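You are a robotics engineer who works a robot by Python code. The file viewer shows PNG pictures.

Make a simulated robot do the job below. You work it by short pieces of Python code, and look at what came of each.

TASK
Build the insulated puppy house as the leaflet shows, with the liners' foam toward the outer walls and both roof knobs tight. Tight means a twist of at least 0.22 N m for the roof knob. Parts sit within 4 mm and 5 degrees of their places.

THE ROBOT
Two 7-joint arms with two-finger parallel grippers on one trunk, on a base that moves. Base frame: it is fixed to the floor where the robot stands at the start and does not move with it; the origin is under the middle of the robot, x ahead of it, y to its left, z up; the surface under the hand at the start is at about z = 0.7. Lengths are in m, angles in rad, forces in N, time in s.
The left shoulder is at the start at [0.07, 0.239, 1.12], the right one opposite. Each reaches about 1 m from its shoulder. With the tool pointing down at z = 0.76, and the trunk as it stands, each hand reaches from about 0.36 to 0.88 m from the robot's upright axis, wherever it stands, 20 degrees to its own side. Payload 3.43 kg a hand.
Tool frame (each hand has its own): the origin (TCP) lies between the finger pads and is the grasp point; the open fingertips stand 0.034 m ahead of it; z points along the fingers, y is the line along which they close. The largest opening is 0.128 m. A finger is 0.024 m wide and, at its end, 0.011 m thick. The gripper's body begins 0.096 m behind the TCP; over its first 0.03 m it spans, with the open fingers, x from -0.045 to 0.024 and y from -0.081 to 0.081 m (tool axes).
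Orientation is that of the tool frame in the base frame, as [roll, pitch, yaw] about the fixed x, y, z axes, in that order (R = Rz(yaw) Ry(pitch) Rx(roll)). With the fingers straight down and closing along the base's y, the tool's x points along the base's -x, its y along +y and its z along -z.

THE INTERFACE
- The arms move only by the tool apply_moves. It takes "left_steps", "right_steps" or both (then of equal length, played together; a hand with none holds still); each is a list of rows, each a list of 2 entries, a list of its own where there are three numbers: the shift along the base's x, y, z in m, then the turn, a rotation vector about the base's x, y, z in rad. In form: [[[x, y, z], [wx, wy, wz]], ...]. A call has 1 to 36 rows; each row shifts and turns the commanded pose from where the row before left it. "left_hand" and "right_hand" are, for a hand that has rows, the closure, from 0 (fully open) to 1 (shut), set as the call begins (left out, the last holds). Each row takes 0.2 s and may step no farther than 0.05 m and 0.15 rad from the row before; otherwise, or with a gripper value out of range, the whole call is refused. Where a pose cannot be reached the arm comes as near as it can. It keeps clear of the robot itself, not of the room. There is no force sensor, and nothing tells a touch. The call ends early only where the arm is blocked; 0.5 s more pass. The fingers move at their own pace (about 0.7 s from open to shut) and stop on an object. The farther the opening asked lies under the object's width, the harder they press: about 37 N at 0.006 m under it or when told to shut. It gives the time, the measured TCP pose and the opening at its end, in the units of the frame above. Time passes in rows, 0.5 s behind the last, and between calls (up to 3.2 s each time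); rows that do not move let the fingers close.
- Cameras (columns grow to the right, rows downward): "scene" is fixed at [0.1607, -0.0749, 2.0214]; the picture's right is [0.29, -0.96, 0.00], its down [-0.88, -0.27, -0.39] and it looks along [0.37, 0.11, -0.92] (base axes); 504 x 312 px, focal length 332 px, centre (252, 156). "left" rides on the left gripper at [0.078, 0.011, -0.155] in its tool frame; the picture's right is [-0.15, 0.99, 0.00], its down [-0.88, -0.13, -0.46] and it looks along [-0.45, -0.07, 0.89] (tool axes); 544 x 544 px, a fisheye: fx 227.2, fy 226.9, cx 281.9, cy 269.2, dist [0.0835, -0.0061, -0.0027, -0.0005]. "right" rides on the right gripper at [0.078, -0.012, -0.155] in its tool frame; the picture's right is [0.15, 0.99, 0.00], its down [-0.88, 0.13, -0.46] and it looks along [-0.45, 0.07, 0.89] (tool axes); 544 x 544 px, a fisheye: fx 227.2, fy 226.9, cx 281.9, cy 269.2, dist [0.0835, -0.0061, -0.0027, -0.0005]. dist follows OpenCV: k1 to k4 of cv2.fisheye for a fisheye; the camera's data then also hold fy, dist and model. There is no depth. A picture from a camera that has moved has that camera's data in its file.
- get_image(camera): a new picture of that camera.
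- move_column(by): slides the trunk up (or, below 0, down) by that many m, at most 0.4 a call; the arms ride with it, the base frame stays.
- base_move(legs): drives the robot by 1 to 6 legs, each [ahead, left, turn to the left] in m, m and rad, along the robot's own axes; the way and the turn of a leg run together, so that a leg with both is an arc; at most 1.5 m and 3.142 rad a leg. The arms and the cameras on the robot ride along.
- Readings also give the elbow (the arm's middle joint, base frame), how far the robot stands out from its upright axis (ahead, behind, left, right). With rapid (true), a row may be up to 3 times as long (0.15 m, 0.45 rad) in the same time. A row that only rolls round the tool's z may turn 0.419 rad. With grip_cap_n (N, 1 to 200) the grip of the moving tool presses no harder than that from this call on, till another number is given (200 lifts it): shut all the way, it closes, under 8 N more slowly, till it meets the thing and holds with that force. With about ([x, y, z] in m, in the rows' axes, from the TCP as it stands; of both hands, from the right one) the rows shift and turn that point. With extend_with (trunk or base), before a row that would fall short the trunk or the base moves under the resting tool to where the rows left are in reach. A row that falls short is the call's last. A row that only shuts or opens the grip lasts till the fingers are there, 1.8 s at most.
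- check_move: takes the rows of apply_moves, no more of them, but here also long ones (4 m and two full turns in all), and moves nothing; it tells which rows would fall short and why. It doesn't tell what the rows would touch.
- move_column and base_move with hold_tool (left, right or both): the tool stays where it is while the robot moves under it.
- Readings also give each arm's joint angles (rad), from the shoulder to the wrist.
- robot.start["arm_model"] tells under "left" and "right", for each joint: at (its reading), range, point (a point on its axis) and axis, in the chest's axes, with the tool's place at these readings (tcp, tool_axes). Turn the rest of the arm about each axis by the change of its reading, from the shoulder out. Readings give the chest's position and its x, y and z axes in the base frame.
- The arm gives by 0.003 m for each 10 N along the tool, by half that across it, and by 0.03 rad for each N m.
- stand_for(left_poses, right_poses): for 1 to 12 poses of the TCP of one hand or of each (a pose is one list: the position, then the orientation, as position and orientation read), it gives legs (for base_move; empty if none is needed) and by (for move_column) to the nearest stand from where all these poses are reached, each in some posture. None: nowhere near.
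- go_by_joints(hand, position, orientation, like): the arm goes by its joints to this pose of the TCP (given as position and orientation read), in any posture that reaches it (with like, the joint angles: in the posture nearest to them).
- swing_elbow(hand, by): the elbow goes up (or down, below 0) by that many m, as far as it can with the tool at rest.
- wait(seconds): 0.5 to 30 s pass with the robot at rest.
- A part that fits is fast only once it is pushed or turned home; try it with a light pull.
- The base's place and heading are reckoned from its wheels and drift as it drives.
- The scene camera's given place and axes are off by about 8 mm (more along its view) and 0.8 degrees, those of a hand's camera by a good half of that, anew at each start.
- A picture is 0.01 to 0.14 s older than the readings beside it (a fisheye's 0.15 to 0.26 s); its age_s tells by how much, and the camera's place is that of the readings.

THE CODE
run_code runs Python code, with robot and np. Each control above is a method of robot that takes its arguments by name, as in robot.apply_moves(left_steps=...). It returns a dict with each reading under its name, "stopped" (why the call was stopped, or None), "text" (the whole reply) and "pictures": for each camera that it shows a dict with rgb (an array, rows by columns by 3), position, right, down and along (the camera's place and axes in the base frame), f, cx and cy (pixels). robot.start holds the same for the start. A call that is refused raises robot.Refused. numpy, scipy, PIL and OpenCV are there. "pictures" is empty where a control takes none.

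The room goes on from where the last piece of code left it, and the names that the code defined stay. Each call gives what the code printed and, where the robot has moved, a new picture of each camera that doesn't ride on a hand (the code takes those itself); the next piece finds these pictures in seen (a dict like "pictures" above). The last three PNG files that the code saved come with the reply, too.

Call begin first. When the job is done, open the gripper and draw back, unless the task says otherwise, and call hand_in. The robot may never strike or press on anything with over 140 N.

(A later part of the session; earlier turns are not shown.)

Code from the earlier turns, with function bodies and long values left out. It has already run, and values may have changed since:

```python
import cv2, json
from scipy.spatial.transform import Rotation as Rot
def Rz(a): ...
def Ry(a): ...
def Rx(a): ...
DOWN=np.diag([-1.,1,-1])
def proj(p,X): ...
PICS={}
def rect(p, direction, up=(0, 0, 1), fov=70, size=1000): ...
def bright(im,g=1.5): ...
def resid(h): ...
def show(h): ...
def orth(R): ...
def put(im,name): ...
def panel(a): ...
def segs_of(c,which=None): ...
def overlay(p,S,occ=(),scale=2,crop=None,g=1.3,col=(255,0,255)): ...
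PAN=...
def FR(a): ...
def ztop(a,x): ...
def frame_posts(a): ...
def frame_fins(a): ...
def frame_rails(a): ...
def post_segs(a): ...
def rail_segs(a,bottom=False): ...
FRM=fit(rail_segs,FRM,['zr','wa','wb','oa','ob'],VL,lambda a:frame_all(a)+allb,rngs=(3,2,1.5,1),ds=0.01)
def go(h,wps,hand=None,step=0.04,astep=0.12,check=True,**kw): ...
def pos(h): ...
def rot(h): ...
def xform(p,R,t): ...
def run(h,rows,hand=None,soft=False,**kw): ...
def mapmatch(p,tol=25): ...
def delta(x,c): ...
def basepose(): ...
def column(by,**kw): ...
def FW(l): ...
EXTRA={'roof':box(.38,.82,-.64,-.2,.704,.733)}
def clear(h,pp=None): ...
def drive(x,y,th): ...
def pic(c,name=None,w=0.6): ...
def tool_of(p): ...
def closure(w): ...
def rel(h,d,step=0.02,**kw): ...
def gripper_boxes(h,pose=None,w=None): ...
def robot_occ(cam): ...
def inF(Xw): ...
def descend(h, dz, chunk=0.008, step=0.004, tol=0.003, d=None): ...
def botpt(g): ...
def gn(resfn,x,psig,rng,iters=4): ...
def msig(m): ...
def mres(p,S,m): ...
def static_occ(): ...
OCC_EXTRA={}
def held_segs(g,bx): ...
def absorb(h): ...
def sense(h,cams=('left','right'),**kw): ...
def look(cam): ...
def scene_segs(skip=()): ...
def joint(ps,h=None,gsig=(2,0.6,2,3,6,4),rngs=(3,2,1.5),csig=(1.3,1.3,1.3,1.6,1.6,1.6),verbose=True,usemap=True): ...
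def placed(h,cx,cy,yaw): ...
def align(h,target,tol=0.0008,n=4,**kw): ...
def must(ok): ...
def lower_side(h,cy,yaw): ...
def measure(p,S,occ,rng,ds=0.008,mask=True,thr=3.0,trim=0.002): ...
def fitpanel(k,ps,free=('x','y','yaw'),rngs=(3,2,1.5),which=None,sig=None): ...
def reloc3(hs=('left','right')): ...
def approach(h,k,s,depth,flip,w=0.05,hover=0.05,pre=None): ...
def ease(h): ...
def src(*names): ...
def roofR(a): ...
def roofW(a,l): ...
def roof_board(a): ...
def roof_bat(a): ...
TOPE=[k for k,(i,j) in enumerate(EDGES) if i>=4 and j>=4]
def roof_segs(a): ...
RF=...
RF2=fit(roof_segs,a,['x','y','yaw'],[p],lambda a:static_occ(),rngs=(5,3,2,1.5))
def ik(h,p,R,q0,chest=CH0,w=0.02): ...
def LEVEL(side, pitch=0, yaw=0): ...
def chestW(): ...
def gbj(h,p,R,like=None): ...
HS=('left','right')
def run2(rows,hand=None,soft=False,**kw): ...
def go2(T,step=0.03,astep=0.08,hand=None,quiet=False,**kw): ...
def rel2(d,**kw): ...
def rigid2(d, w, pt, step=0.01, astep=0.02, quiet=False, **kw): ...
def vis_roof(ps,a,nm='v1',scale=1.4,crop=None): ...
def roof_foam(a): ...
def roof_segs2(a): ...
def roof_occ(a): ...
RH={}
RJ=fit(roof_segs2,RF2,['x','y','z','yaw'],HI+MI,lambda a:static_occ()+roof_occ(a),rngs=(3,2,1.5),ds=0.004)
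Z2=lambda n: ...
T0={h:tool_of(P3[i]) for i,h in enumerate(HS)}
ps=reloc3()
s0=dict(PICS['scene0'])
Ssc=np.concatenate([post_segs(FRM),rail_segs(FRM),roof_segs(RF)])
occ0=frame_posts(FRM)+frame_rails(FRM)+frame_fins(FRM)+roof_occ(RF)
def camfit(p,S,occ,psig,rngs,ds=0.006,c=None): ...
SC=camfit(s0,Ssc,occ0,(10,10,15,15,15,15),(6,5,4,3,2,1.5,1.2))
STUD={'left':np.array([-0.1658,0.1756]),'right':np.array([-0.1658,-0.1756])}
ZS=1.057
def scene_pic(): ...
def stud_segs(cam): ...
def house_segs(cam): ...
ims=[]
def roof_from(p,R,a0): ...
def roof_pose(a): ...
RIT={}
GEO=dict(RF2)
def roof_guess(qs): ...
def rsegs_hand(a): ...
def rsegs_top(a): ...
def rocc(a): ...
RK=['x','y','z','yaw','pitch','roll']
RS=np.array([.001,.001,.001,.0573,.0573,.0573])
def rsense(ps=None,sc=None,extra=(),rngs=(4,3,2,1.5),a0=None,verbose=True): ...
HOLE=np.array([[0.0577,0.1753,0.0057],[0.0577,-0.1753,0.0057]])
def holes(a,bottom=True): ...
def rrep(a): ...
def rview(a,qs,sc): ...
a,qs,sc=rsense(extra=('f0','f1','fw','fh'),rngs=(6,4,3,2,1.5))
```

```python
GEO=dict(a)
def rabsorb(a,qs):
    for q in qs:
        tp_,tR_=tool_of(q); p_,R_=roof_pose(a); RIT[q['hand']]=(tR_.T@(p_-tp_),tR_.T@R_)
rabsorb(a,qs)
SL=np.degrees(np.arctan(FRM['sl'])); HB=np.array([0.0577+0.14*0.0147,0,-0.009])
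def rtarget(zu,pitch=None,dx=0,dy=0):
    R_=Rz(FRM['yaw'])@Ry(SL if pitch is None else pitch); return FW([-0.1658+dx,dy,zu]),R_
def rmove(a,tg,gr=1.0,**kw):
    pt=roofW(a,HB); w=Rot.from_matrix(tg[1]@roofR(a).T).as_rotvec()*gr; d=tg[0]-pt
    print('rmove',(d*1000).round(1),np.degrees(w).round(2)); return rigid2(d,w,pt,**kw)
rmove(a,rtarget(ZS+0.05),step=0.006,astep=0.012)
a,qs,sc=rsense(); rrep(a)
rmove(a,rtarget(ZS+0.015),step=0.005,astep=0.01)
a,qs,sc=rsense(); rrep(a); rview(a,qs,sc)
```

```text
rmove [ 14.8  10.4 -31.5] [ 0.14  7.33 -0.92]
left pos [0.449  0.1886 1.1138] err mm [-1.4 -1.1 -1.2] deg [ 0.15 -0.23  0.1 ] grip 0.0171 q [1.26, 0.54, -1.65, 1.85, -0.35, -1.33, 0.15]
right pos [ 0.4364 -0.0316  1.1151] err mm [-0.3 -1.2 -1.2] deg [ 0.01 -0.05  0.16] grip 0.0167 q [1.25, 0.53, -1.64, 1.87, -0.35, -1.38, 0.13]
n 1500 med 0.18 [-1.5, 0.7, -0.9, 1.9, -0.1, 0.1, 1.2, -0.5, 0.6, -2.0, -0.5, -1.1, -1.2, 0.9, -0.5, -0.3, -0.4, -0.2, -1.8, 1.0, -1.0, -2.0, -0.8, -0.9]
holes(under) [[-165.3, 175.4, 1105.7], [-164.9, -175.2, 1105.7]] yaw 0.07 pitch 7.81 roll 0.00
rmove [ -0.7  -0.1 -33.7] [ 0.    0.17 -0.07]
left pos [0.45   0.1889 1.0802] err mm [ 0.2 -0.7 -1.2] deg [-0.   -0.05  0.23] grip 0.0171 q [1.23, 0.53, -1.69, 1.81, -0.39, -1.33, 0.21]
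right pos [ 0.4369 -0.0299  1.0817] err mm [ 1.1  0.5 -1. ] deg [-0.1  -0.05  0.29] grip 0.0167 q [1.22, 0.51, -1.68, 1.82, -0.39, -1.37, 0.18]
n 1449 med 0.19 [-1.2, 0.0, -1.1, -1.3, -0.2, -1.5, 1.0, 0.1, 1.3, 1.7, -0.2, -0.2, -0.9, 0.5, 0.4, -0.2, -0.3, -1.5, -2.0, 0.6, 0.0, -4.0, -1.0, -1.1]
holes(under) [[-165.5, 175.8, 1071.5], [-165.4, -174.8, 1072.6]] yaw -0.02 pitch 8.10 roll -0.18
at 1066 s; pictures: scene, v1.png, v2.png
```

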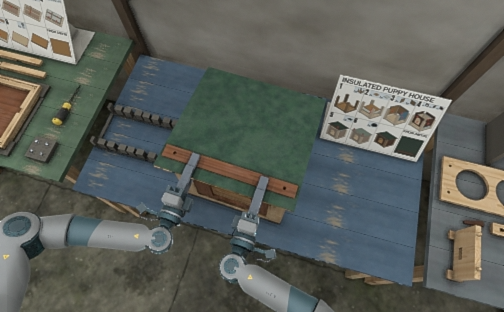

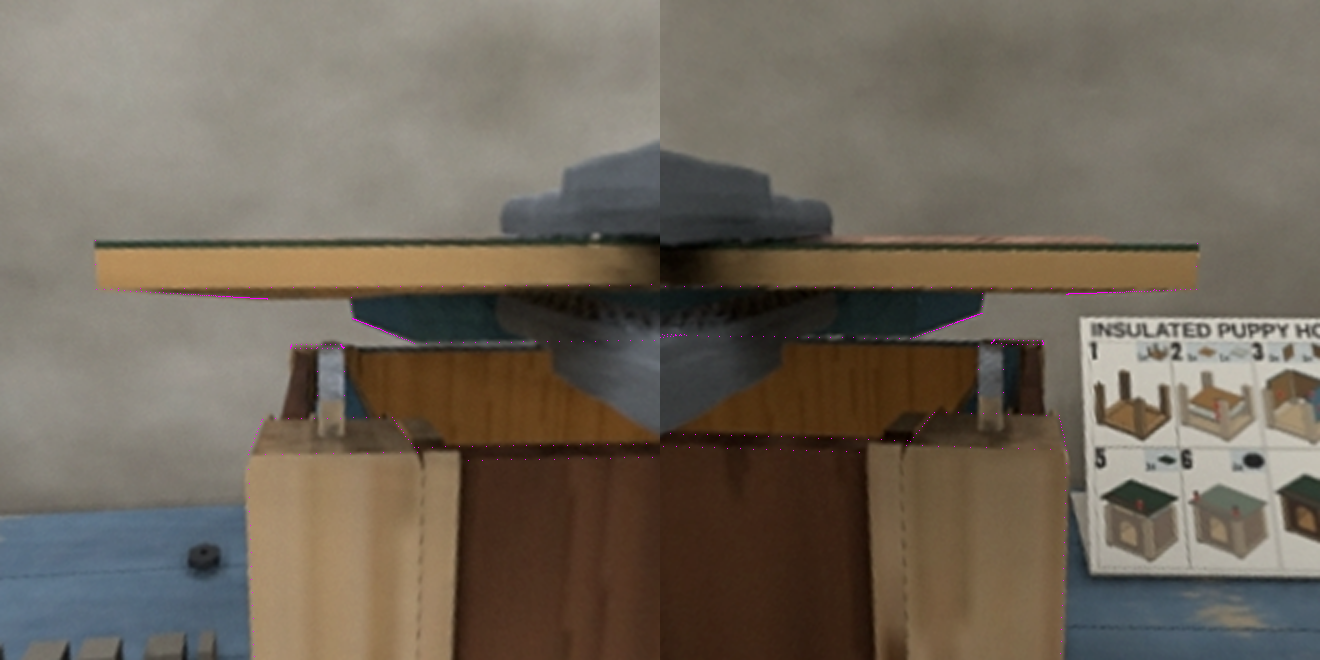

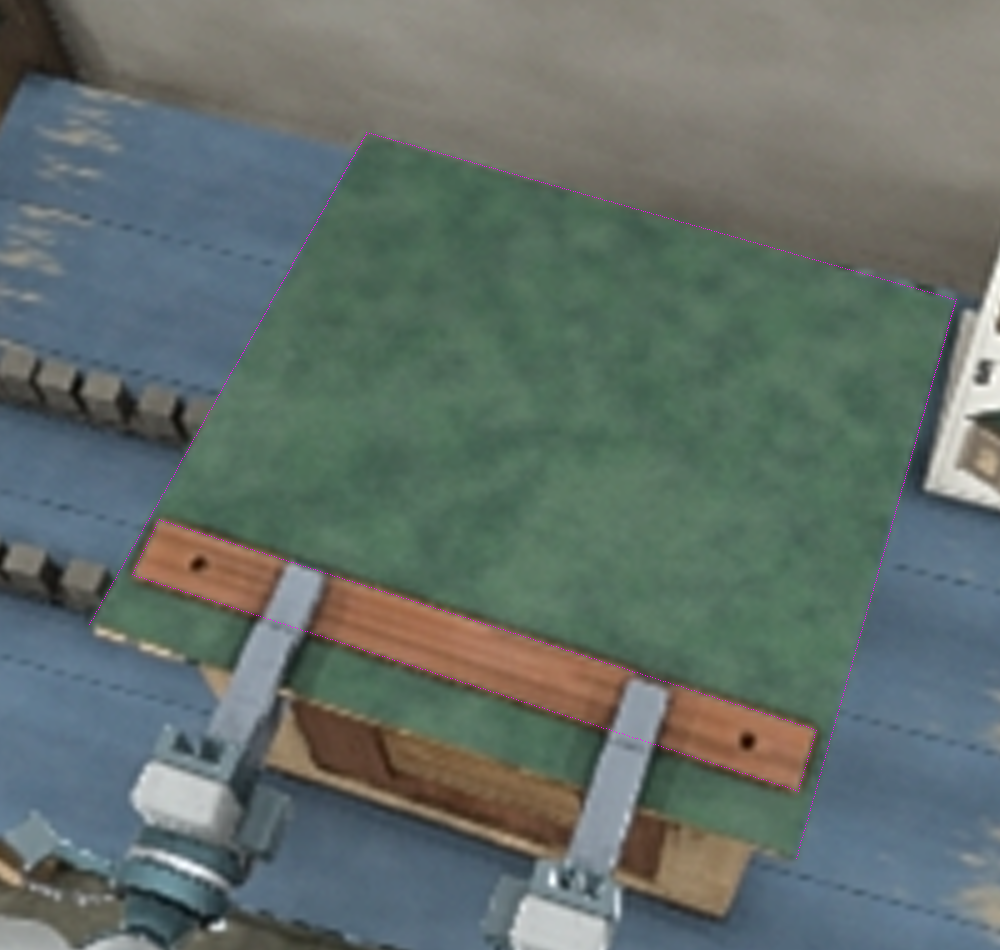

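```python
def descend2(dz,chunk=0.003,tol=0.0025):
    e0={h:resid(h) for h in HS}; n=int(np.ceil(dz/chunk-1e-9))
    for i in range(n):
        rel2([0,0,-dz/n],step=0.002,quiet=True)
        lag=[resid(h)[0][2]-e0[h][0][2] for h in HS]; w=[resid(h)[1]-e0[h][1] for h in HS]
        print(i,(np.array(lag)*1000).round(1),np.round(w,2).tolist())
        if max(lag)>tol or np.abs(w).max()>0.9: return False
    return True
rmove(a,rtarget(ZS+0.003),gr=0.0,step=0.004)
a,qs,sc=rsense(); rrep(a)
err=holes(a)[:,:2]-np.array([STUD['left'],STUD['right']]); print(err*1000)
if np.abs(err).max()>0.0007:
    rmove(a,rtarget(ZS+0.003),gr=np.array([0,0,1.]),step=0.004); a,qs,sc=rsense(); rrep(a)
ok=descend2(0.009); print(ok)
a,qs,sc=rsense(); rrep(a); rview(a,qs,sc)
```

```text
rmove [ -0.4  -0.4 -12.1] [ 0. -0. -0.]
left pos [0.4467 0.1891 1.0684] err mm [-2.8 -0.2 -0.9] deg [ 0.11 -0.06  0.11] grip 0.0171 q [1.21, 0.52, -1.69, 1.8, -0.42, -1.32, 0.22]
right pos [ 0.4343 -0.031   1.0708] err mm [-1.1 -0.1  0.2] deg [-0.1  -0.05  0.17] grip 0.0167 q [1.2, 0.51, -1.68, 1.81, -0.41, -1.37, 0.19]
n 1420 med 0.19 [-0.0, 0.7, -0.2, -1.8, -1.4, -1.0, -0.2, -0.5, 0.5, 0.7, 1.6, 0.6, -0.9, 0.5, 0.4, -0.8, 0.2, -0.6, -2.0, 0.8, 0.5, -4.1, -0.2, -2.6]
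holes(under) [[-167.0, 175.0, 1061.3], [-167.5, -175.6, 1062.5]] yaw -0.13 pitch 8.07 roll -0.21
[[-1.1526 -0.5819]
 [-1.7469  0.0209]]
rmove [ 1.5  0.2 -1.9] [ 0.  -0.   0.1]
left pos [0.4494 0.1901 1.0675] err mm [-1.3  0.7  0.1] deg [ 0.11 -0.06  0.13] grip 0.0171 q [1.2, 0.52, -1.69, 1.79, -0.42, -1.32, 0.22]
right pos [ 0.4362 -0.0307  1.068 ] err mm [-0.9  0.1 -0.7] deg [-0.1   0.12  0.25] grip 0.0167 q [1.2, 0.51, -1.69, 1.8, -0.41, -1.36, 0.2]
n 1395 med 0.2 [-0.8, 1.1, -1.1, -1.7, 0.4, -0.9, 0.4, -1.0, 1.1, 1.1, 1.1, -0.6, -1.4, 0.2, 0.0, -0.8, 1.0, -1.6, -2.4, 0.4, -0.2, -4.8, 1.3, -1.4]
holes(under) [[-165.9, 175.2, 1059.1], [-165.5, -175.4, 1060.7]] yaw 0.02 pitch 8.13 roll -0.26
0 [-0.1  0.8] [[0.11, -0.01, -0.0], [0.05, -0.06, -0.11]]
1 [2.2 0.5] [[0.11, -0.01, -0.0], [0.05, -0.06, -0.11]]
2 [0.7 1.4] [[0.11, -0.01, -0.11], [0.06, -0.06, -0.23]]
True
n 1333 med 0.27 [-0.6, 0.3, -0.9, 1.5, -1.9, 3.8, 0.1, -0.3, 0.6, 0.6, -0.4, -3.7, -1.9, -0.0, -0.5, 1.1, -1.4, 0.5, -2.8, -0.5, -1.0, 5.7, -2.4, 1.2]
holes(under) [[-167.9, 175.4, 1051.1], [-164.8, -175.2, 1051.0]] yaw 0.51 pitch 8.05 roll 0.02
at 1072 s; pictures: scene, v1.png, v2.png
```

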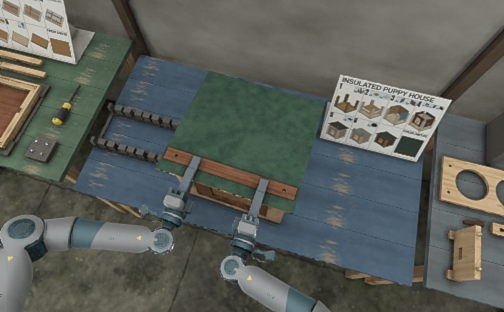

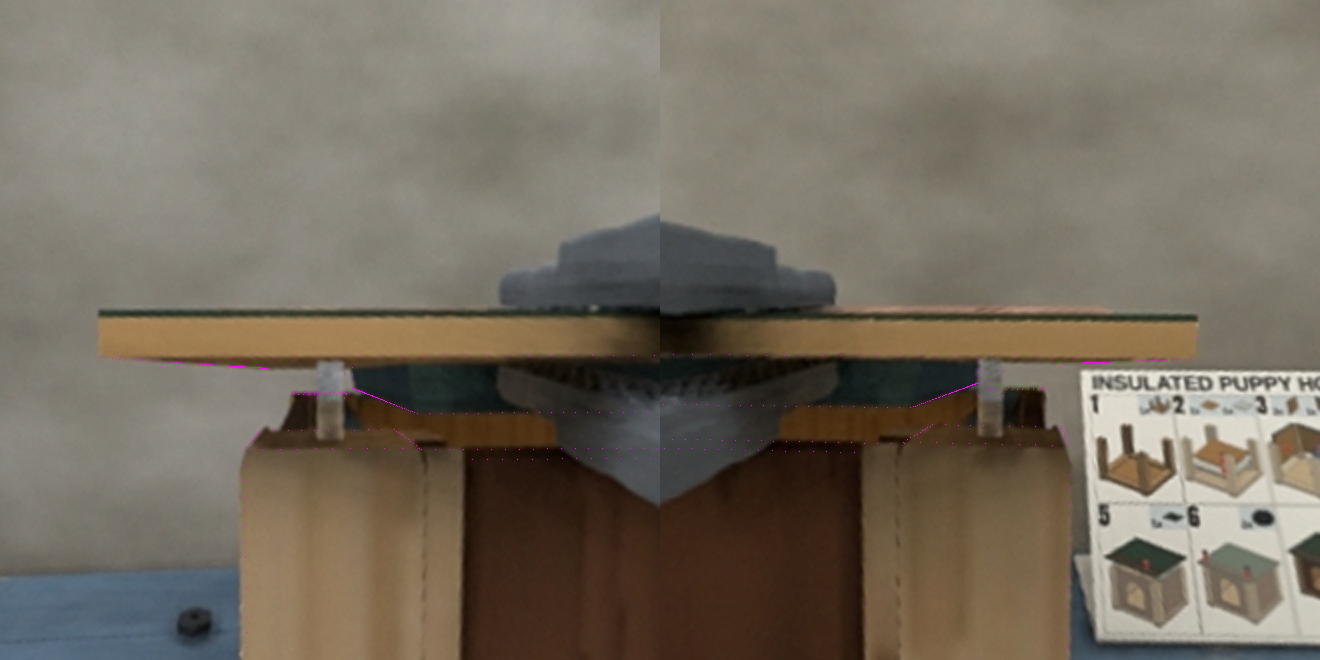

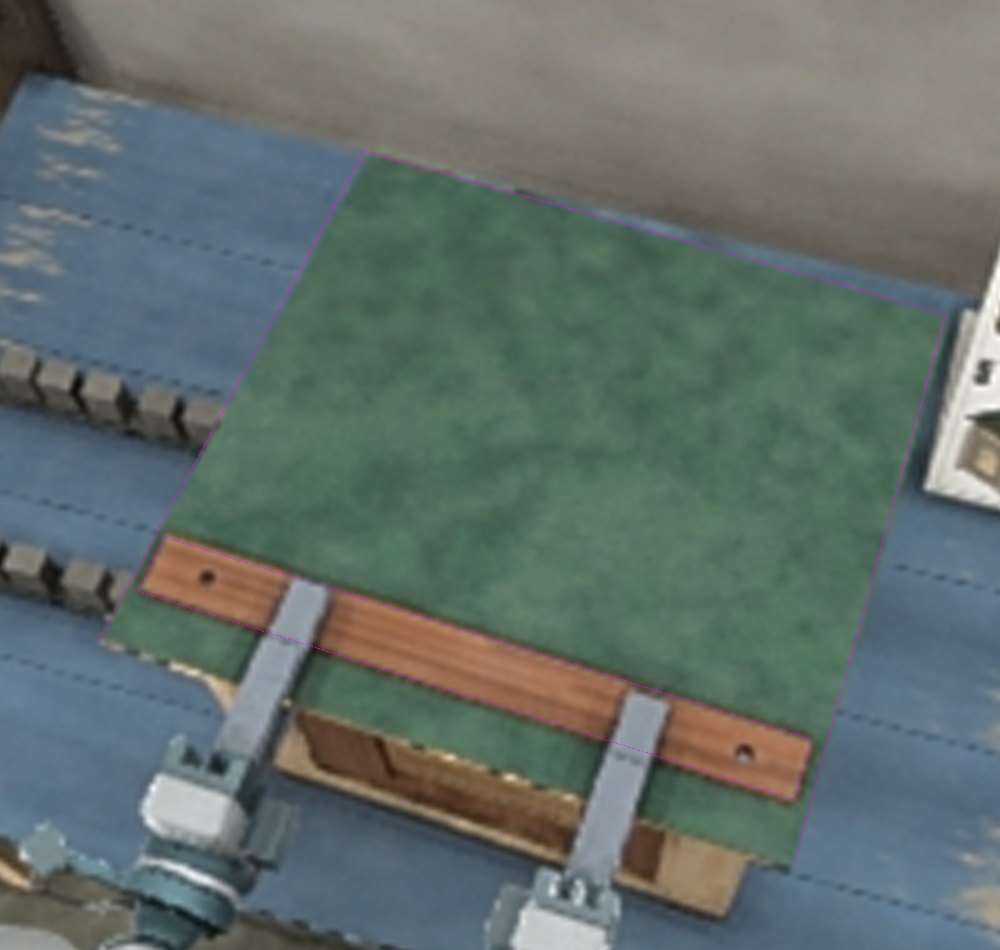

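```python
ok=descend2(0.008); print(ok)
a,qs,sc=rsense(); rrep(a)
must(ok)
pt=roofW(a,HB); ax=FR(FRM)[:,1]
for i in range(4):
    rigid2([0,0,0],ax*np.radians(0.8),pt,astep=0.005,quiet=True)
    print(i,[(resid(h)[0]*1000).round(1).tolist()+resid(h)[1].round(2).tolist() for h in HS])
a,qs,sc=rsense(); rrep(a); rview(a,qs,sc)
print('back gap', (inF(roofW(a,[0.4156,0,-0.009]))*1000).round(1), ztop(FRM,0.1885) if 0 else 1.0046-0.1402*0.1885)
```

```text
0 [0.2 0.6] [[0.0, 0.0, 0.0], [0.0, 0.0, 0.0]]
1 [-0.2  0.7] [[0.0, 0.0, 0.11], [-0.0, -0.0, 0.11]]
2 [0.2 0.4] [[0.0, 0.0, 0.0], [-0.0, -0.0, 0.11]]
True
n 1295 med 0.27 [-1.2, 1.2, -0.7, 1.8, -1.1, 3.0, 0.9, -1.3, 0.5, -1.3, 0.7, -2.5, -1.2, -0.7, -0.3, 0.1, -0.2, 1.8, -2.5, -1.2, -1.1, 7.1, -1.4, 4.2]
holes(under) [[-167.9, 174.9, 1043.4], [-164.2, -175.7, 1042.7]] yaw 0.61 pitch 8.05 roll 0.12
0 [[-1.7, 0.4, 1.1, 0.07, 0.18, 0.41], [-0.1, -0.6, 1.1, -0.09, 0.18, 0.3]]
1 [[-1.0, 0.7, 1.2, 0.11, -0.11, 0.18], [-0.8, -0.2, 0.9, -0.1, 0.01, 0.13]]
2 [[-0.9, 0.6, 0.7, -0.01, -0.33, 0.3], [-0.6, -0.3, 0.5, -0.11, -0.16, 0.3]]
3 [[-1.8, -1.0, 2.1, 0.09, -0.79, 0.29], [-2.3, 0.4, 2.4, -0.14, -0.73, 0.24]]
n 1331 med 0.33 [-0.7, -0.0, -0.4, -2.0, -2.1, -7.1, 0.3, 0.1, 0.3, 2.7, -0.7, 2.7, -1.3, 0.4, -0.1, 0.3, -1.7, -5.9, -1.2, -0.2, -1.0, 7.7, -5.2, 0.5]
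holes(under) [[-167.7, 175.1, 1044.0], [-162.9, -175.4, 1043.8]] yaw 0.78 pitch 10.22 roll 0.04
back gap [184.9   4.6 980.7] 0.9781723
at 1079 s; pictures: scene, v1.png, v2.png
```

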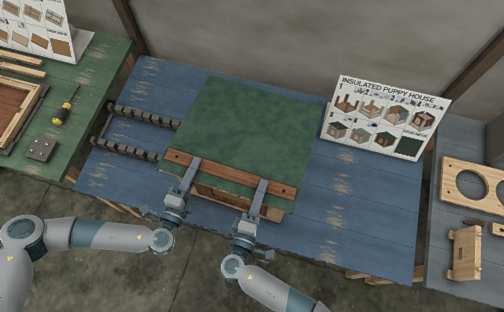

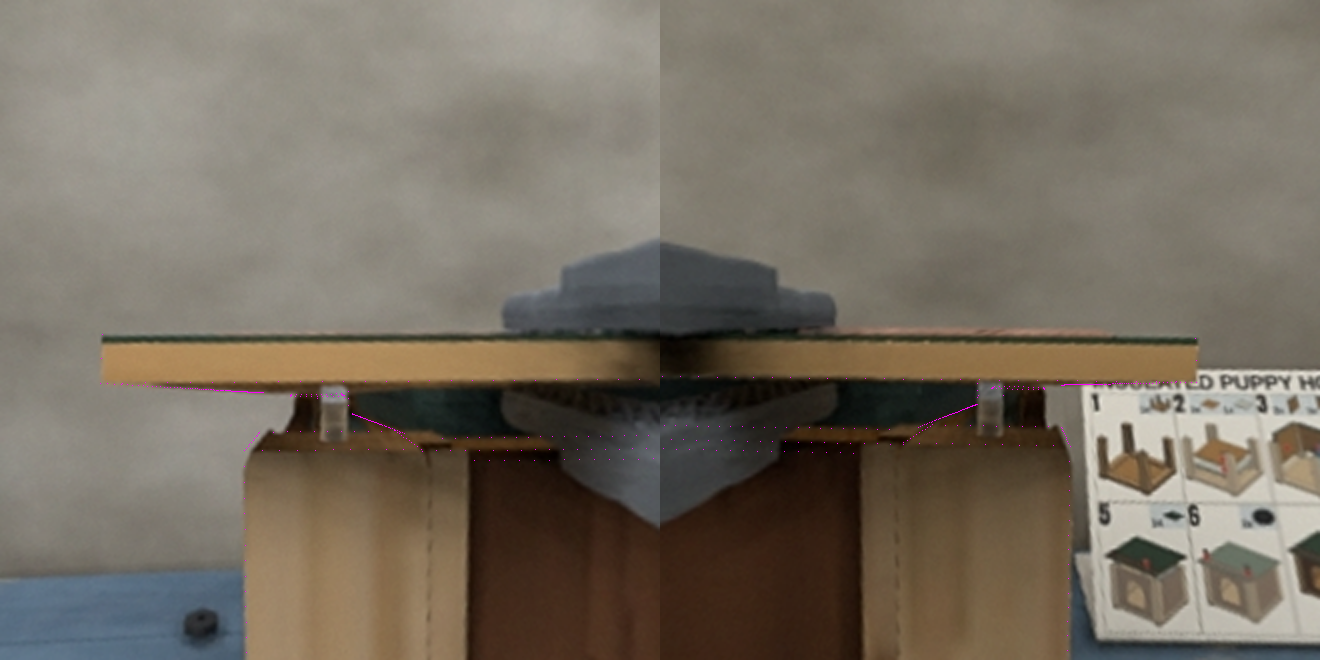

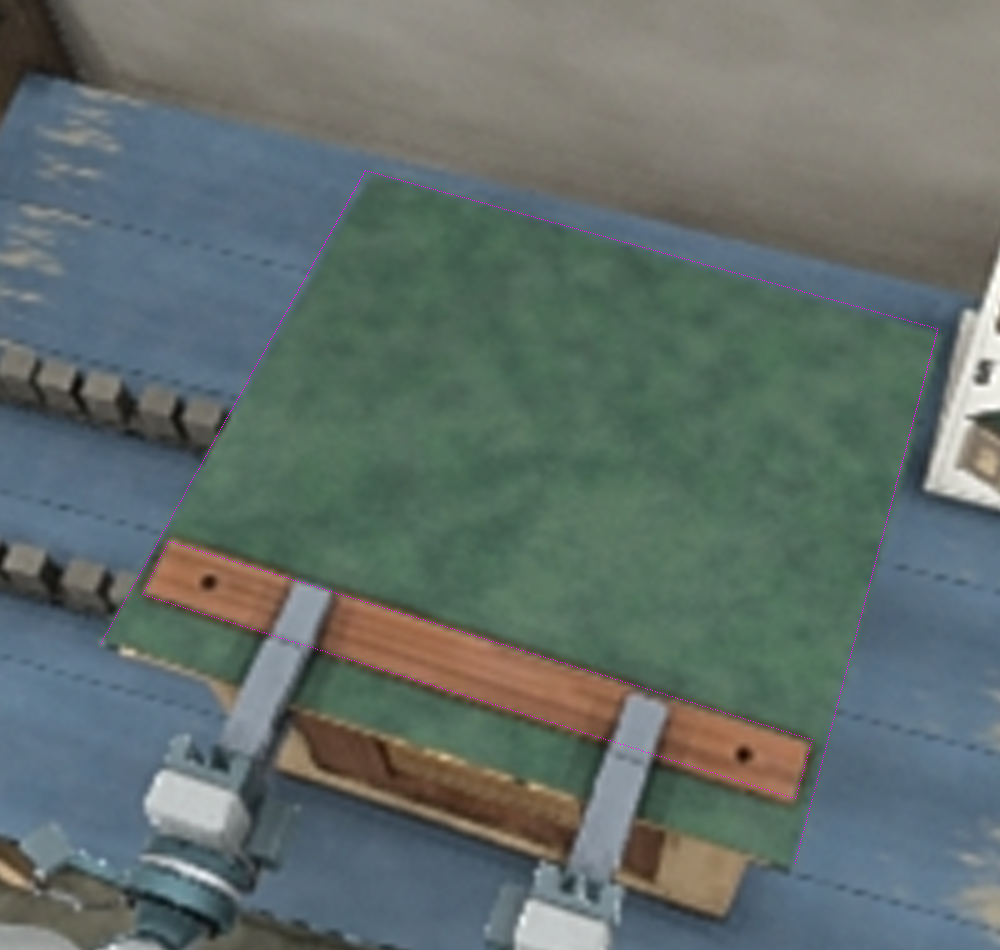

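```python
rigid2([0,0,0],ax*np.radians(0.6),pt,astep=0.005,quiet=True)
Rroof=Rz(FRM['yaw'])@Ry(10.4); ex,ez=Rroof[:,0],Rroof[:,2]
def shallow(h):
    run(h,[[(ez*0.0008).tolist(),[0,0,0]]]*2+[[[0,0,0],[0,0,0]]]*2,hand=closure(0.0235)); show(h)
    rel(h,-ex*0.041,step=0.005)
    rel(h,ez*0.0016,step=0.002)
shallow('right'); show('left')
P9=[pic('left'),pic('right',w=0)]
def sview(P):
    put(np.hstack([cv2.resize(bright(rect(p,FW([*STUD[p['hand']]*[1,0.85],1.05])-p['position'],fov=70,size=330)['rgb'],1.3),None,fx=2,fy=2,interpolation=cv2.INTER_CUBIC) for p in P]),'v1')
sview(P9)
```

```text
right pos [ 0.4358 -0.0303  1.0563] err mm [-2.2  0.5  1.8] deg [ 0.35 -0.03  0.06] grip 0.0237 q [1.19, 0.51, -1.66, 1.8, -0.35, -1.34, 0.17]
right pos [ 0.3965 -0.0278  1.0636] err mm [-1.3  1.1  1.7] deg [ 0.23 -0.03  0.12] grip 0.0237 q [1.18, 0.54, -1.68, 1.94, -0.36, -1.45, 0.15]
right pos [ 0.3971 -0.0289  1.0637] err mm [-1.   0.   0.2] deg [ 0.35 -0.03  0.06] grip 0.0237 q [1.18, 0.54, -1.67, 1.94, -0.36, -1.45, 0.15]
left pos [0.448  0.1917 1.0543] err mm [-3.2  2.3  2.9] deg [-0.03 -0.93  0.06] grip 0.0171 q [1.19, 0.52, -1.68, 1.78, -0.38, -1.3, 0.2]
at 1086 s; pictures: scene, v1.png
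```

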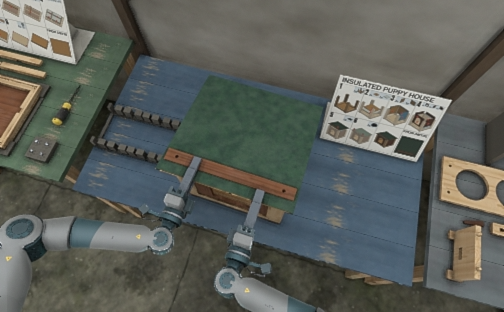

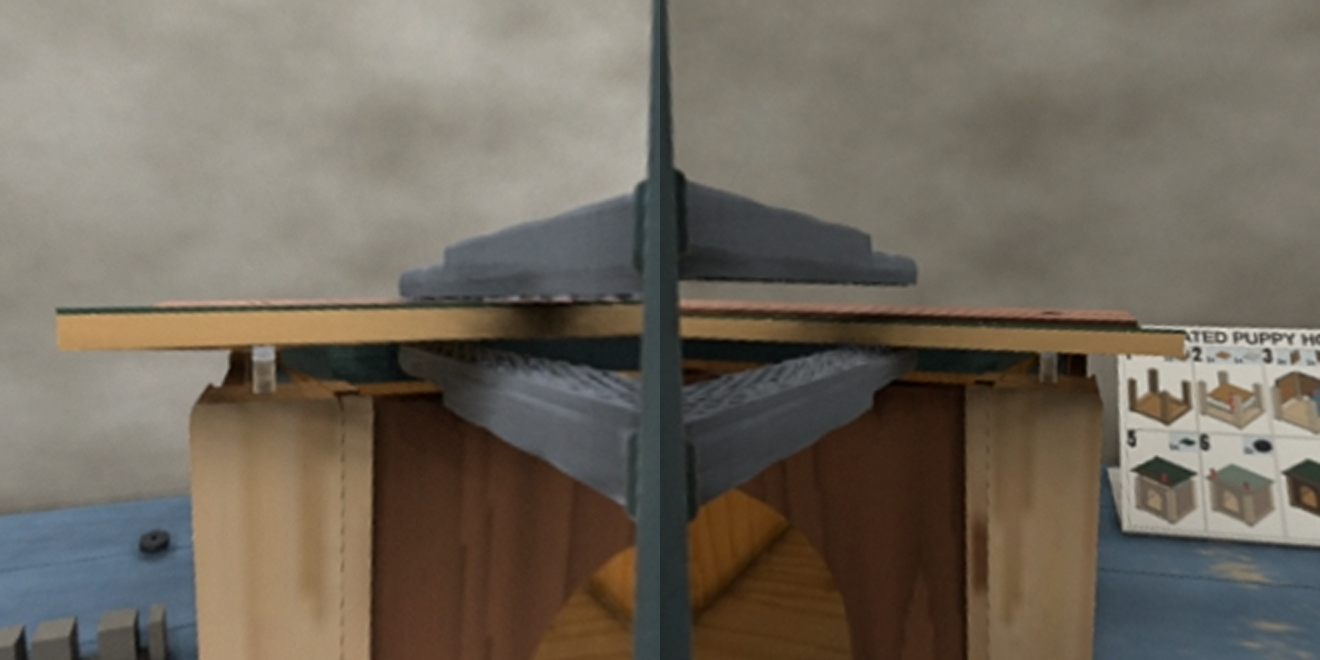

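```python
shallow('left'); show('right')
for h in HS: print(inF(pos(h)+0.034*rot(h)[:,2]))
P10=[pic('left'),pic('right',w=0)]
ok=descend2(0.023,chunk=0.004,tol=0.004); print(ok)
P11=[pic('left'),pic('right',w=0)]
sview(P11)
```

```text
left pos [0.449  0.1879 1.0552] err mm [-2.5 -1.5  2.3] deg [ 0.35 -0.09  0.12] grip 0.0233 q [1.2, 0.52, -1.68, 1.79, -0.35, -1.3, 0.19]
left pos [0.408  0.1917 1.0616] err mm [-3.2  0.5  1.3] deg [ 0.35 -0.09  0.12] grip 0.0233 q [1.19, 0.55, -1.69, 1.92, -0.37, -1.4, 0.16]
left pos [0.4066 0.1907 1.0621] err mm [-5.  -0.5  0.2] deg [ 0.35 -0.09  0.12] grip 0.0233 q [1.19, 0.55, -1.69, 1.93, -0.36, -1.4, 0.16]
right pos [ 0.3965 -0.0286  1.0643] err mm [-1.6  0.3  0.8] deg [0.14 0.38 0.18] grip 0.024 q [1.18, 0.54, -1.67, 1.93, -0.35, -1.44, 0.14]
[-0.1914  0.1085  1.0589]
[-0.1916 -0.1108  1.0609]
0 [2.2 0.5] [[-0.01, -0.29, -0.11], [0.0, 0.0, 0.0]]
1 [0.2 0.5] [[0.05, -0.12, -0.11], [0.0, 0.0, 0.0]]
2 [1.6 0.1] [[0.05, -0.12, -0.11], [0.11, -0.0, 0.11]]
3 [1.3 0.8] [[0.05, -0.23, -0.11], [-0.0, 0.0, 0.11]]
4 [1.5 0.2] [[0.05, -0.23, -0.11], [0.16, -0.24, -0.11]]
5 [1.  1.1] [[0.05, -0.23, -0.11], [0.11, -0.23, -0.06]]
True
at 1098 s; pictures: scene, v1.png
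```

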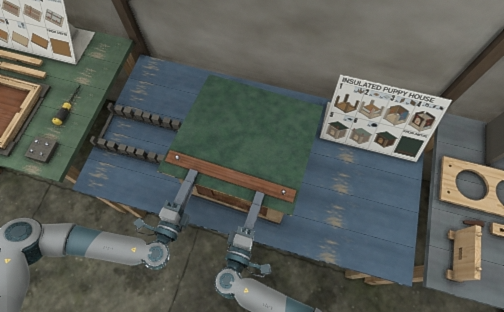

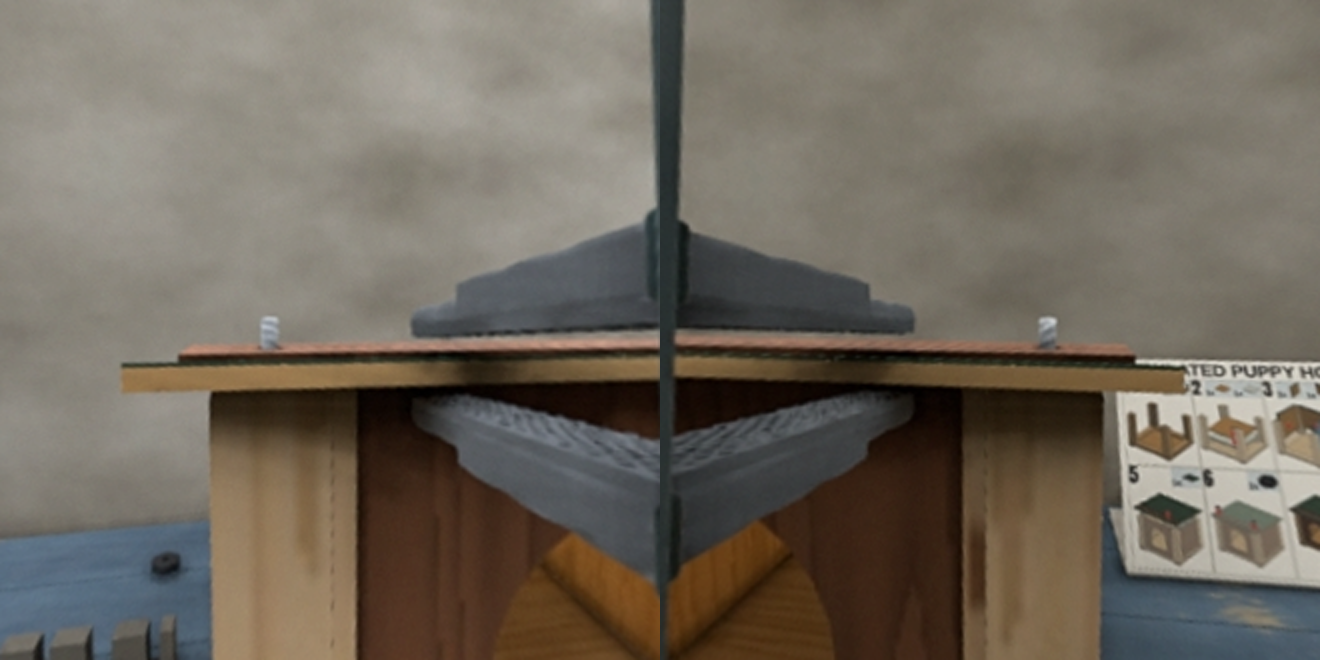

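```python
run2(Z2(3),hand=closure(0.04))
rel2(-FR(FRM)[:,0]*0.07+[0,0,0.004],step=0.015,quiet=True)
Pa=[pic('left'),pic('right',w=0)]
rel2([0,0,-0.035],quiet=True)
Pb=[pic('left'),pic('right',w=0)]
rel2([0,0,0.12],quiet=True)
Pc=[pic('left'),pic('right',w=0)]
Rt=Rz(FRM['yaw'])@Ry(SL); RSEAT=roof_from(FW([-0.1658,0,1.0046+0.1402*0.1658])-Rt@HB,Rt,GEO)
def rsegs_hand_old(a): return np.concatenate([segs_of(roof_board(a),[3,8,11,0,2]),segs_of(roof_foam(a),[0,2,3,9,10])])
def rsegs_hand(a): return np.concatenate([segs_of(roof_board(a),[3,8,11,0,2,4,5,6]),segs_of(roof_bat(a),TOPE)])
for P in(Pa,Pb,Pc):
    a,qs,sc=rsense(ps=P,a0=RSEAT,rngs=(3,2,1.5)); rrep(a)
rview(a,qs,sc)
put(np.hstack([cv2.resize(bright(rect(p,FW([*STUD[p['hand']],1.03])-p['position'],fov=40,size=330)['rgb'],1.8),None,fx=2,fy=2,interpolation=cv2.INTER_CUBIC) for p in Pb]),'v3')
```

```text
n 1559 med 0.28 [-1.1, 0.9, -1.1, -2.9, -2.1, -0.2, 1.0, -1.0, -0.1, 1.6, -1.9, -1.3, -0.1, -0.1, -2.2, -1.1, -2.6, -1.3, 0.5, -0.3, -2.7, 3.3, 5.2, 1.4]
holes(under) [[-165.9, 175.2, 1025.1], [-164.9, -175.4, 1024.6]] yaw 0.19 pitch 8.28 roll 0.08
n 1166 med 0.15 [-0.4, -0.3, 0.2, -3.3, -0.8, 0.0, 0.3, 0.4, -0.5, 3.1, -1.4, -1.3, -0.2, 0.4, -0.6, 0.0, -1.5, -1.5, -0.4, -0.5, -0.7, 4.0, -2.7, 4.1]
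holes(under) [[-166.8, 175.1, 1028.0], [-165.5, -175.5, 1026.5]] yaw 0.23 pitch 7.83 roll 0.24
n 1592 med 0.14 [-1.3, 0.3, -1.0, -2.8, -0.6, -0.1, 1.1, 0.1, 0.8, 1.6, 0.1, -1.4, -0.6, 1.3, -0.4, -1.1, -0.3, -1.1, -0.6, -0.3, -0.4, 2.6, -0.8, -0.6]
holes(under) [[-166.8, 175.1, 1027.4], [-165.9, -175.5, 1027.6]] yaw 0.15 pitch 7.94 roll -0.04
at 1106 s; pictures: scene, v1.png, v2.png, v3.png
```

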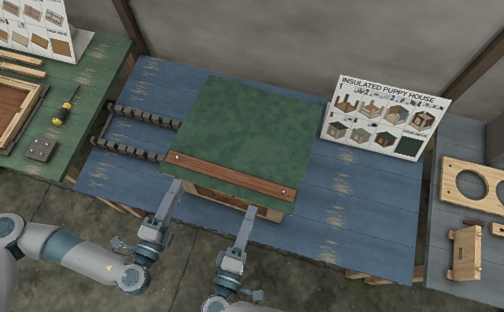

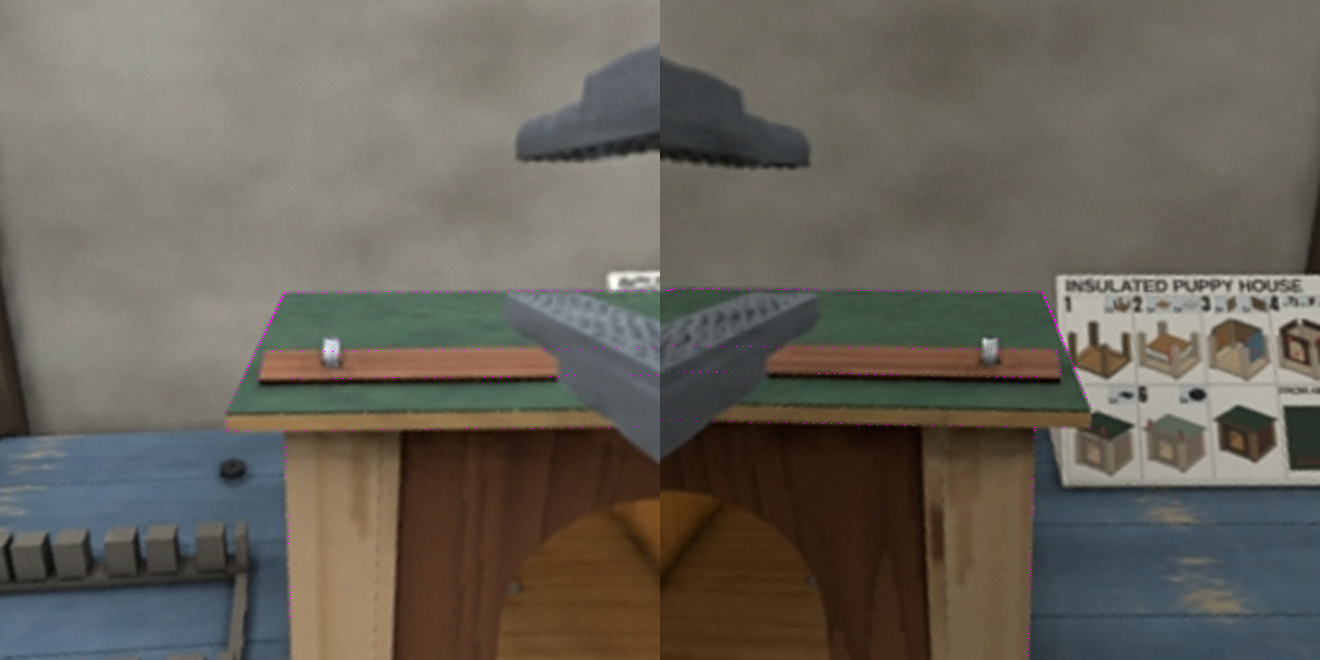

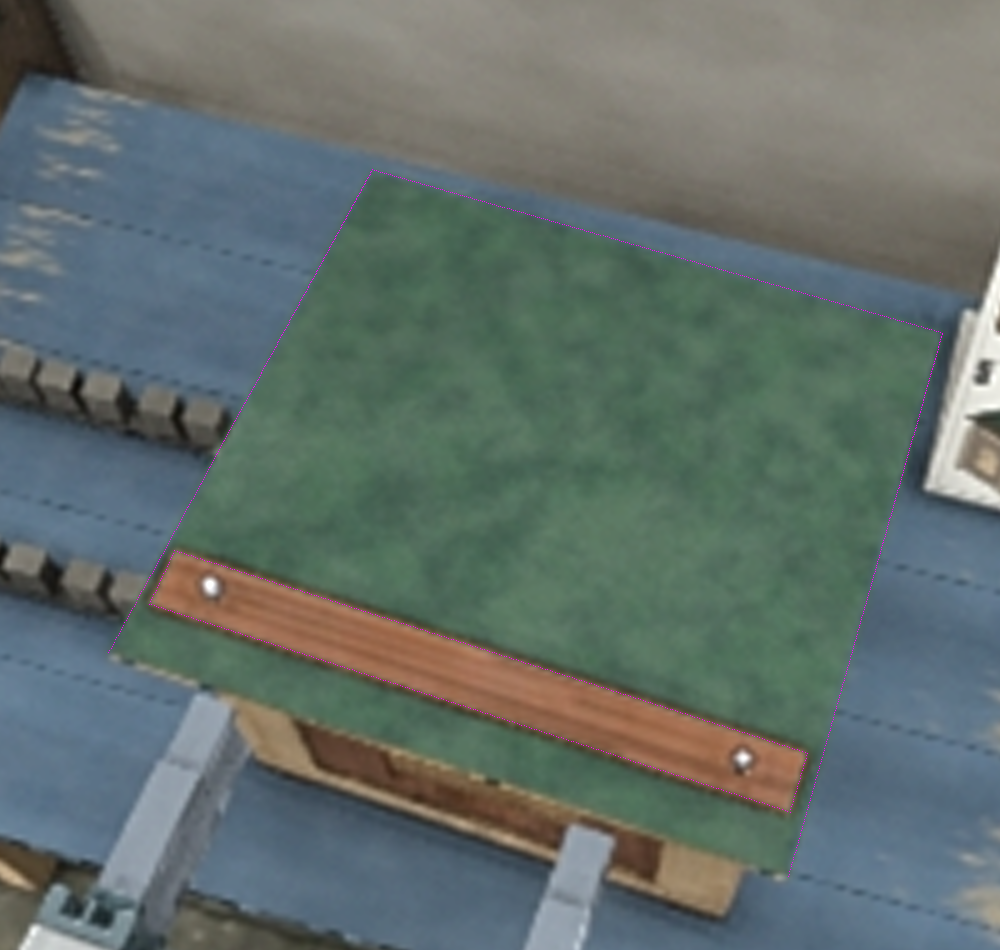

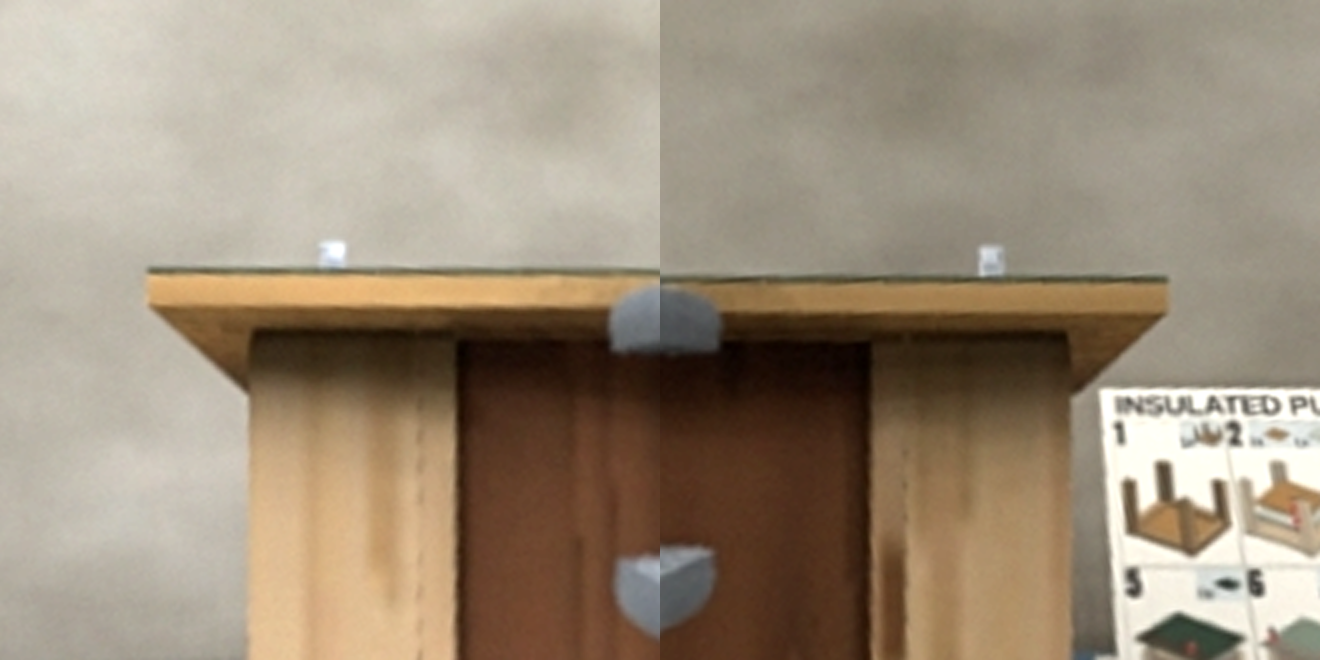

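```python
RS_=dict(a)
for k,b in zip(('rb','rbat'),(roof_board(RS_),roof_bat(RS_))): OCC_EXTRA[k]=b
EXTRA['roof']=roof_board(RS_)
def scene_segs(skip=()):
    S=[segs_of(roof_board(RS_),[4,5,6,7]),segs_of(roof_bat(RS_),TOPE),rail_segs(FRM)[1::2]]
    for c in frame_posts(FRM):
        k=np.argmax(np.linalg.norm(c[:4,:2]-[FRM['x'],FRM['y']],axis=1)); S.append(segs_of(c,[8+k]))
    return np.concatenate(S)
column(0.13)
c,cR=chestW(); print(c)
try: gbj('left',c+[0.58,0.36,-0.17],Rz(-60)@DOWN,[1.58,1.04,-1.55,2.0,1.59,-1.59,0.1])
except robot.Refused as e: print('L refused',e)
try: gbj('right',c+[0.52,-0.30,-0.17],Rx(30)@Rz(-180)@DOWN,[1.3,1.1,-1.5,2.1,-1.4,1.0,0.8])
except robot.Refused as e: print('R refused',e)
```

```text
chest [-0.3288, 0.1077, 1.4336] [-0.915, 0.025]
[-0.3269  0.1024  1.4336]
None time: 1112.7
left_position: [0.2575, 0.4579, 1.264]
left_orientation: [3.14, 0.003, 2.072]
left_grip_width: 0.0402
left_joint angles: [1.826, 1.044, -1.73, 1.838, 1.703, -1.59, -0.232]
left_elbow: [-0.0037, 0.685, 1.4923]
right_position: [0.3229, -0.0325, 1.2599]
right_orientation: [-1.666, 0.001, -
left pos [0.2525 0.4639 1.264 ] err mm [-0.6  1.5  0.4] deg [-0.1  -0.16 -0.18] grip 0.0402 q [1.83, 1.04, -1.73, 1.84, 1.7, -1.59, -0.23]
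None time: 1117.8
left_position: [0.2575, 0.4559, 1.263]
left_orientation: [3.14, 0.003, 2.072]
left_grip_width: 0.0402
left_joint angles: [1.829, 1.042, -1.738, 1.84, 1.703, -1.583, -0.232]
left_elbow: [-0.0019, 0.6838, 1.4924]
right_position: [0.1848, -0.2027, 1.2639]
right_orientation: [-2.616, 0.001,
right pos [ 0.1926 -0.198   1.2639] err mm [-0.5 -0.4  0.3] deg [ 0.11  0.06 -0.04] grip 0.0397 q [1.53, 1.15, -1.41, 1.94, -1.16, 1.32, 0.73]
at 1118 s; pictures: scene
```

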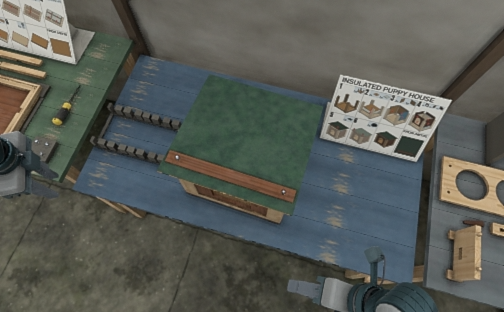

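```python
drive(0.2,0.25,0)
ps=reloc3(); print(basepose())
KL=np.array([0.903,0.364,0.72])
RK_=Rz(-125)@DOWN; print(RK_[:,0])
go('left',[((0.88,0.48,1.10),Rz(-100)@DOWN),((0.91,0.45,0.90),RK_)],hand=closure(0.08)); clear('left')
K1=look('left'); 
q=rect(K1,KL-K1['position'],up=(1,0,0),fov=20,size=600); put(bright(q['rgb'],2.0),'v1'); put(bright(K1['rgb'],1.3),'v2')
```

```text
base [ 0.198   0.254  -0.0007] stands out [0.646, 0.299, 0.67, 0.692]
locate: n 228 inl 215 med 0.24 delta mm/mrad [-4.5 -5.3  0.   0.   0.   1.5]
joint n 900 [179, 44] med 0.16 [ 1.5  0.9 -1.1 -0.2  0.9  0.6] | [ 0.3  0.9 -2.3 -1.3 -0.5 -1.8]
[0.1932 0.2481 0.0008]
[0.5736 0.8192 0.    ]
left pos [0.9115 0.4523 0.9011] err mm [1.5 2.3 1.1] deg [ 0.07 -0.09 -0.24] grip 0.0803 q [1.24, 0.37, -1.81, 0.98, 1.5, -1.1, -1.52]
left elbow [0.655 0.611 1.292] wrist [0.91  0.451 1.137] ['upper 0.333 post1', 'fore 0.186 roof']
Traceback (most recent call last):
  File "code68", line 49, in look
    q=joint([pic(cam)])[0]; PICS[cam]=q; return q
      ~~~~~^^^^^^^^^^^^
  File "code69", line 24, in joint
    x,Cv,r=gn(resfn,x,psig,rng)
           ~~^^^^^^^^^^^^^^^^^^
  File "code68", line 4, in gn
    r,sg=resfn(x); J=np.stack([(resfn(x+np.eye(len(x))[k]*0.01)[0]-r)/0.01 for k in range(len(x))],1)
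         ~~~~~^^^
  File "code69", line 23, in resfn
    return np.concatenate(r),np.concatenate(sg)
           ~~~~~~~~~~~~~~^^^
ValueError: need at least one array to concatenate
at 1128 s; pictures: scene
```

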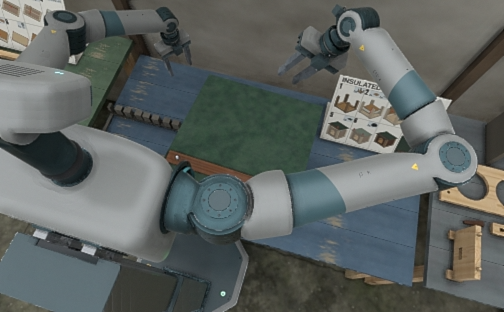

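```python
K1=PICS['left']
q=rect(K1,KL-K1['position'],up=(1,0,0),fov=20,size=600); put(bright(q['rgb'],2.0),'v1'); put(bright(K1['rgb'],1.3),'v2'); print(K1['position'])
```

```text
[0.9616 0.5022 1.0508]
at 1128 s; pictures: v1.png, v2.png
```

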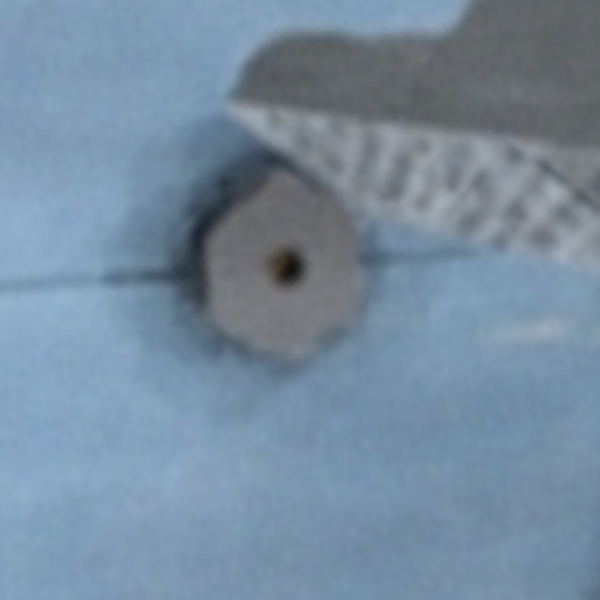

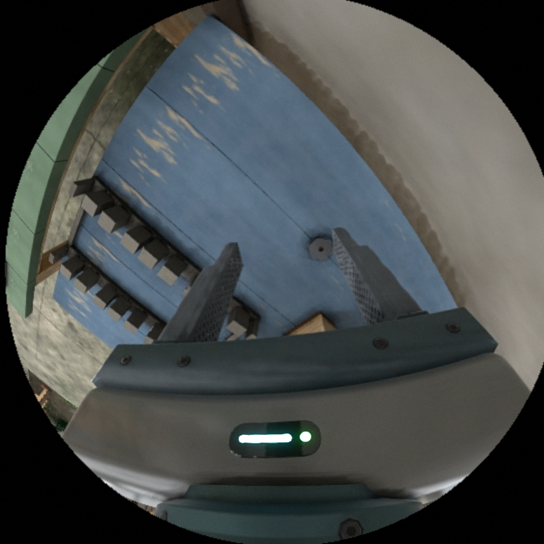

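```python
rel('right',[0,0,0.06]); rel('left',[0,0,0.05],hand=0)
column(-0.13)
KP=[]
for P_,R_ in(((0.91,0.45,0.76),RK_),((0.91,0.39,0.77),RK_),((0.90,0.43,0.76),Rx(-35)@Rz(-90)@DOWN)):
    go('left',[(P_,R_)],step=0.03); clear('left'); KP.append(pic('left'))
ims=[]
for p in KP:
    d=np.linalg.norm(KL-p['position']); q=rect(p,KL-p['position'],up=(0,0,1),fov=np.degrees(2*np.arctan(0.04/d)),size=500); p['q']=q; ims.append(bright(q['rgb'],1.8)); print(p['position'],d)
put(np.hstack(ims),'v1')
```

```text
right pos [ 0.733  -0.0338  1.3241] err mm [-1.3  0.6 -0.8] deg [0. 0. 0.] grip 0.0397 q [1.64, 1.12, -1.39, 1.9, -1.09, 1.42, 0.78]
left pos [0.9106 0.452  0.9519] err mm [0.6 2.  1.9] deg [ 0.09  0.12 -0.24] grip 0.128 q [1.32, 0.42, -1.81, 1.1, 1.51, -1.16, -1.46]
chest [0.2051, 0.2475, 1.303] [-0.785, 0.155]
left pos [0.9104 0.4506 0.7587] err mm [ 0.4  0.6 -1.3] deg [-0.23 -0.02  0.17] grip 0.128 q [1.22, 0.36, -1.81, 0.96, 1.5, -1.09, -1.52]
left elbow [0.654 0.606 1.152] wrist [0.909 0.451 0.995] ['upper 0.238 post1', 'fore 0.129 roof']
left pos [0.91   0.3889 0.7692] err mm [ 0.  -1.1 -0.8] deg [-0.13 -0.09  0.17] grip 0.128 q [1.23, 0.26, -1.82, 0.94, 1.49, -1.11, -1.44]
left elbow [0.663 0.564 1.157] wrist [0.909 0.389 1.005] ['upper 0.226 post1', 'fore 0.074 roof']
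left pos [0.8997 0.4295 0.7605] err mm [-0.3 -0.5  0.5] deg [ 0.11 -0.31  0.56] grip 0.128 q [1.02, 0.48, -1.46, 0.85, 1.96, -0.99, -1.5]
left elbow [0.605 0.655 1.101] wrist [0.897 0.564 0.954] ['upper 0.244 post1', 'fore 0.200 table']
[0.9597 0.502  0.9092] 0.24095735105902016
[0.9589 0.4425 0.9185] 0.22064341804622134
[0.9089 0.5736 0.8402] 0.2416311412600561
at 1139 s; pictures: scene, v1.png
```

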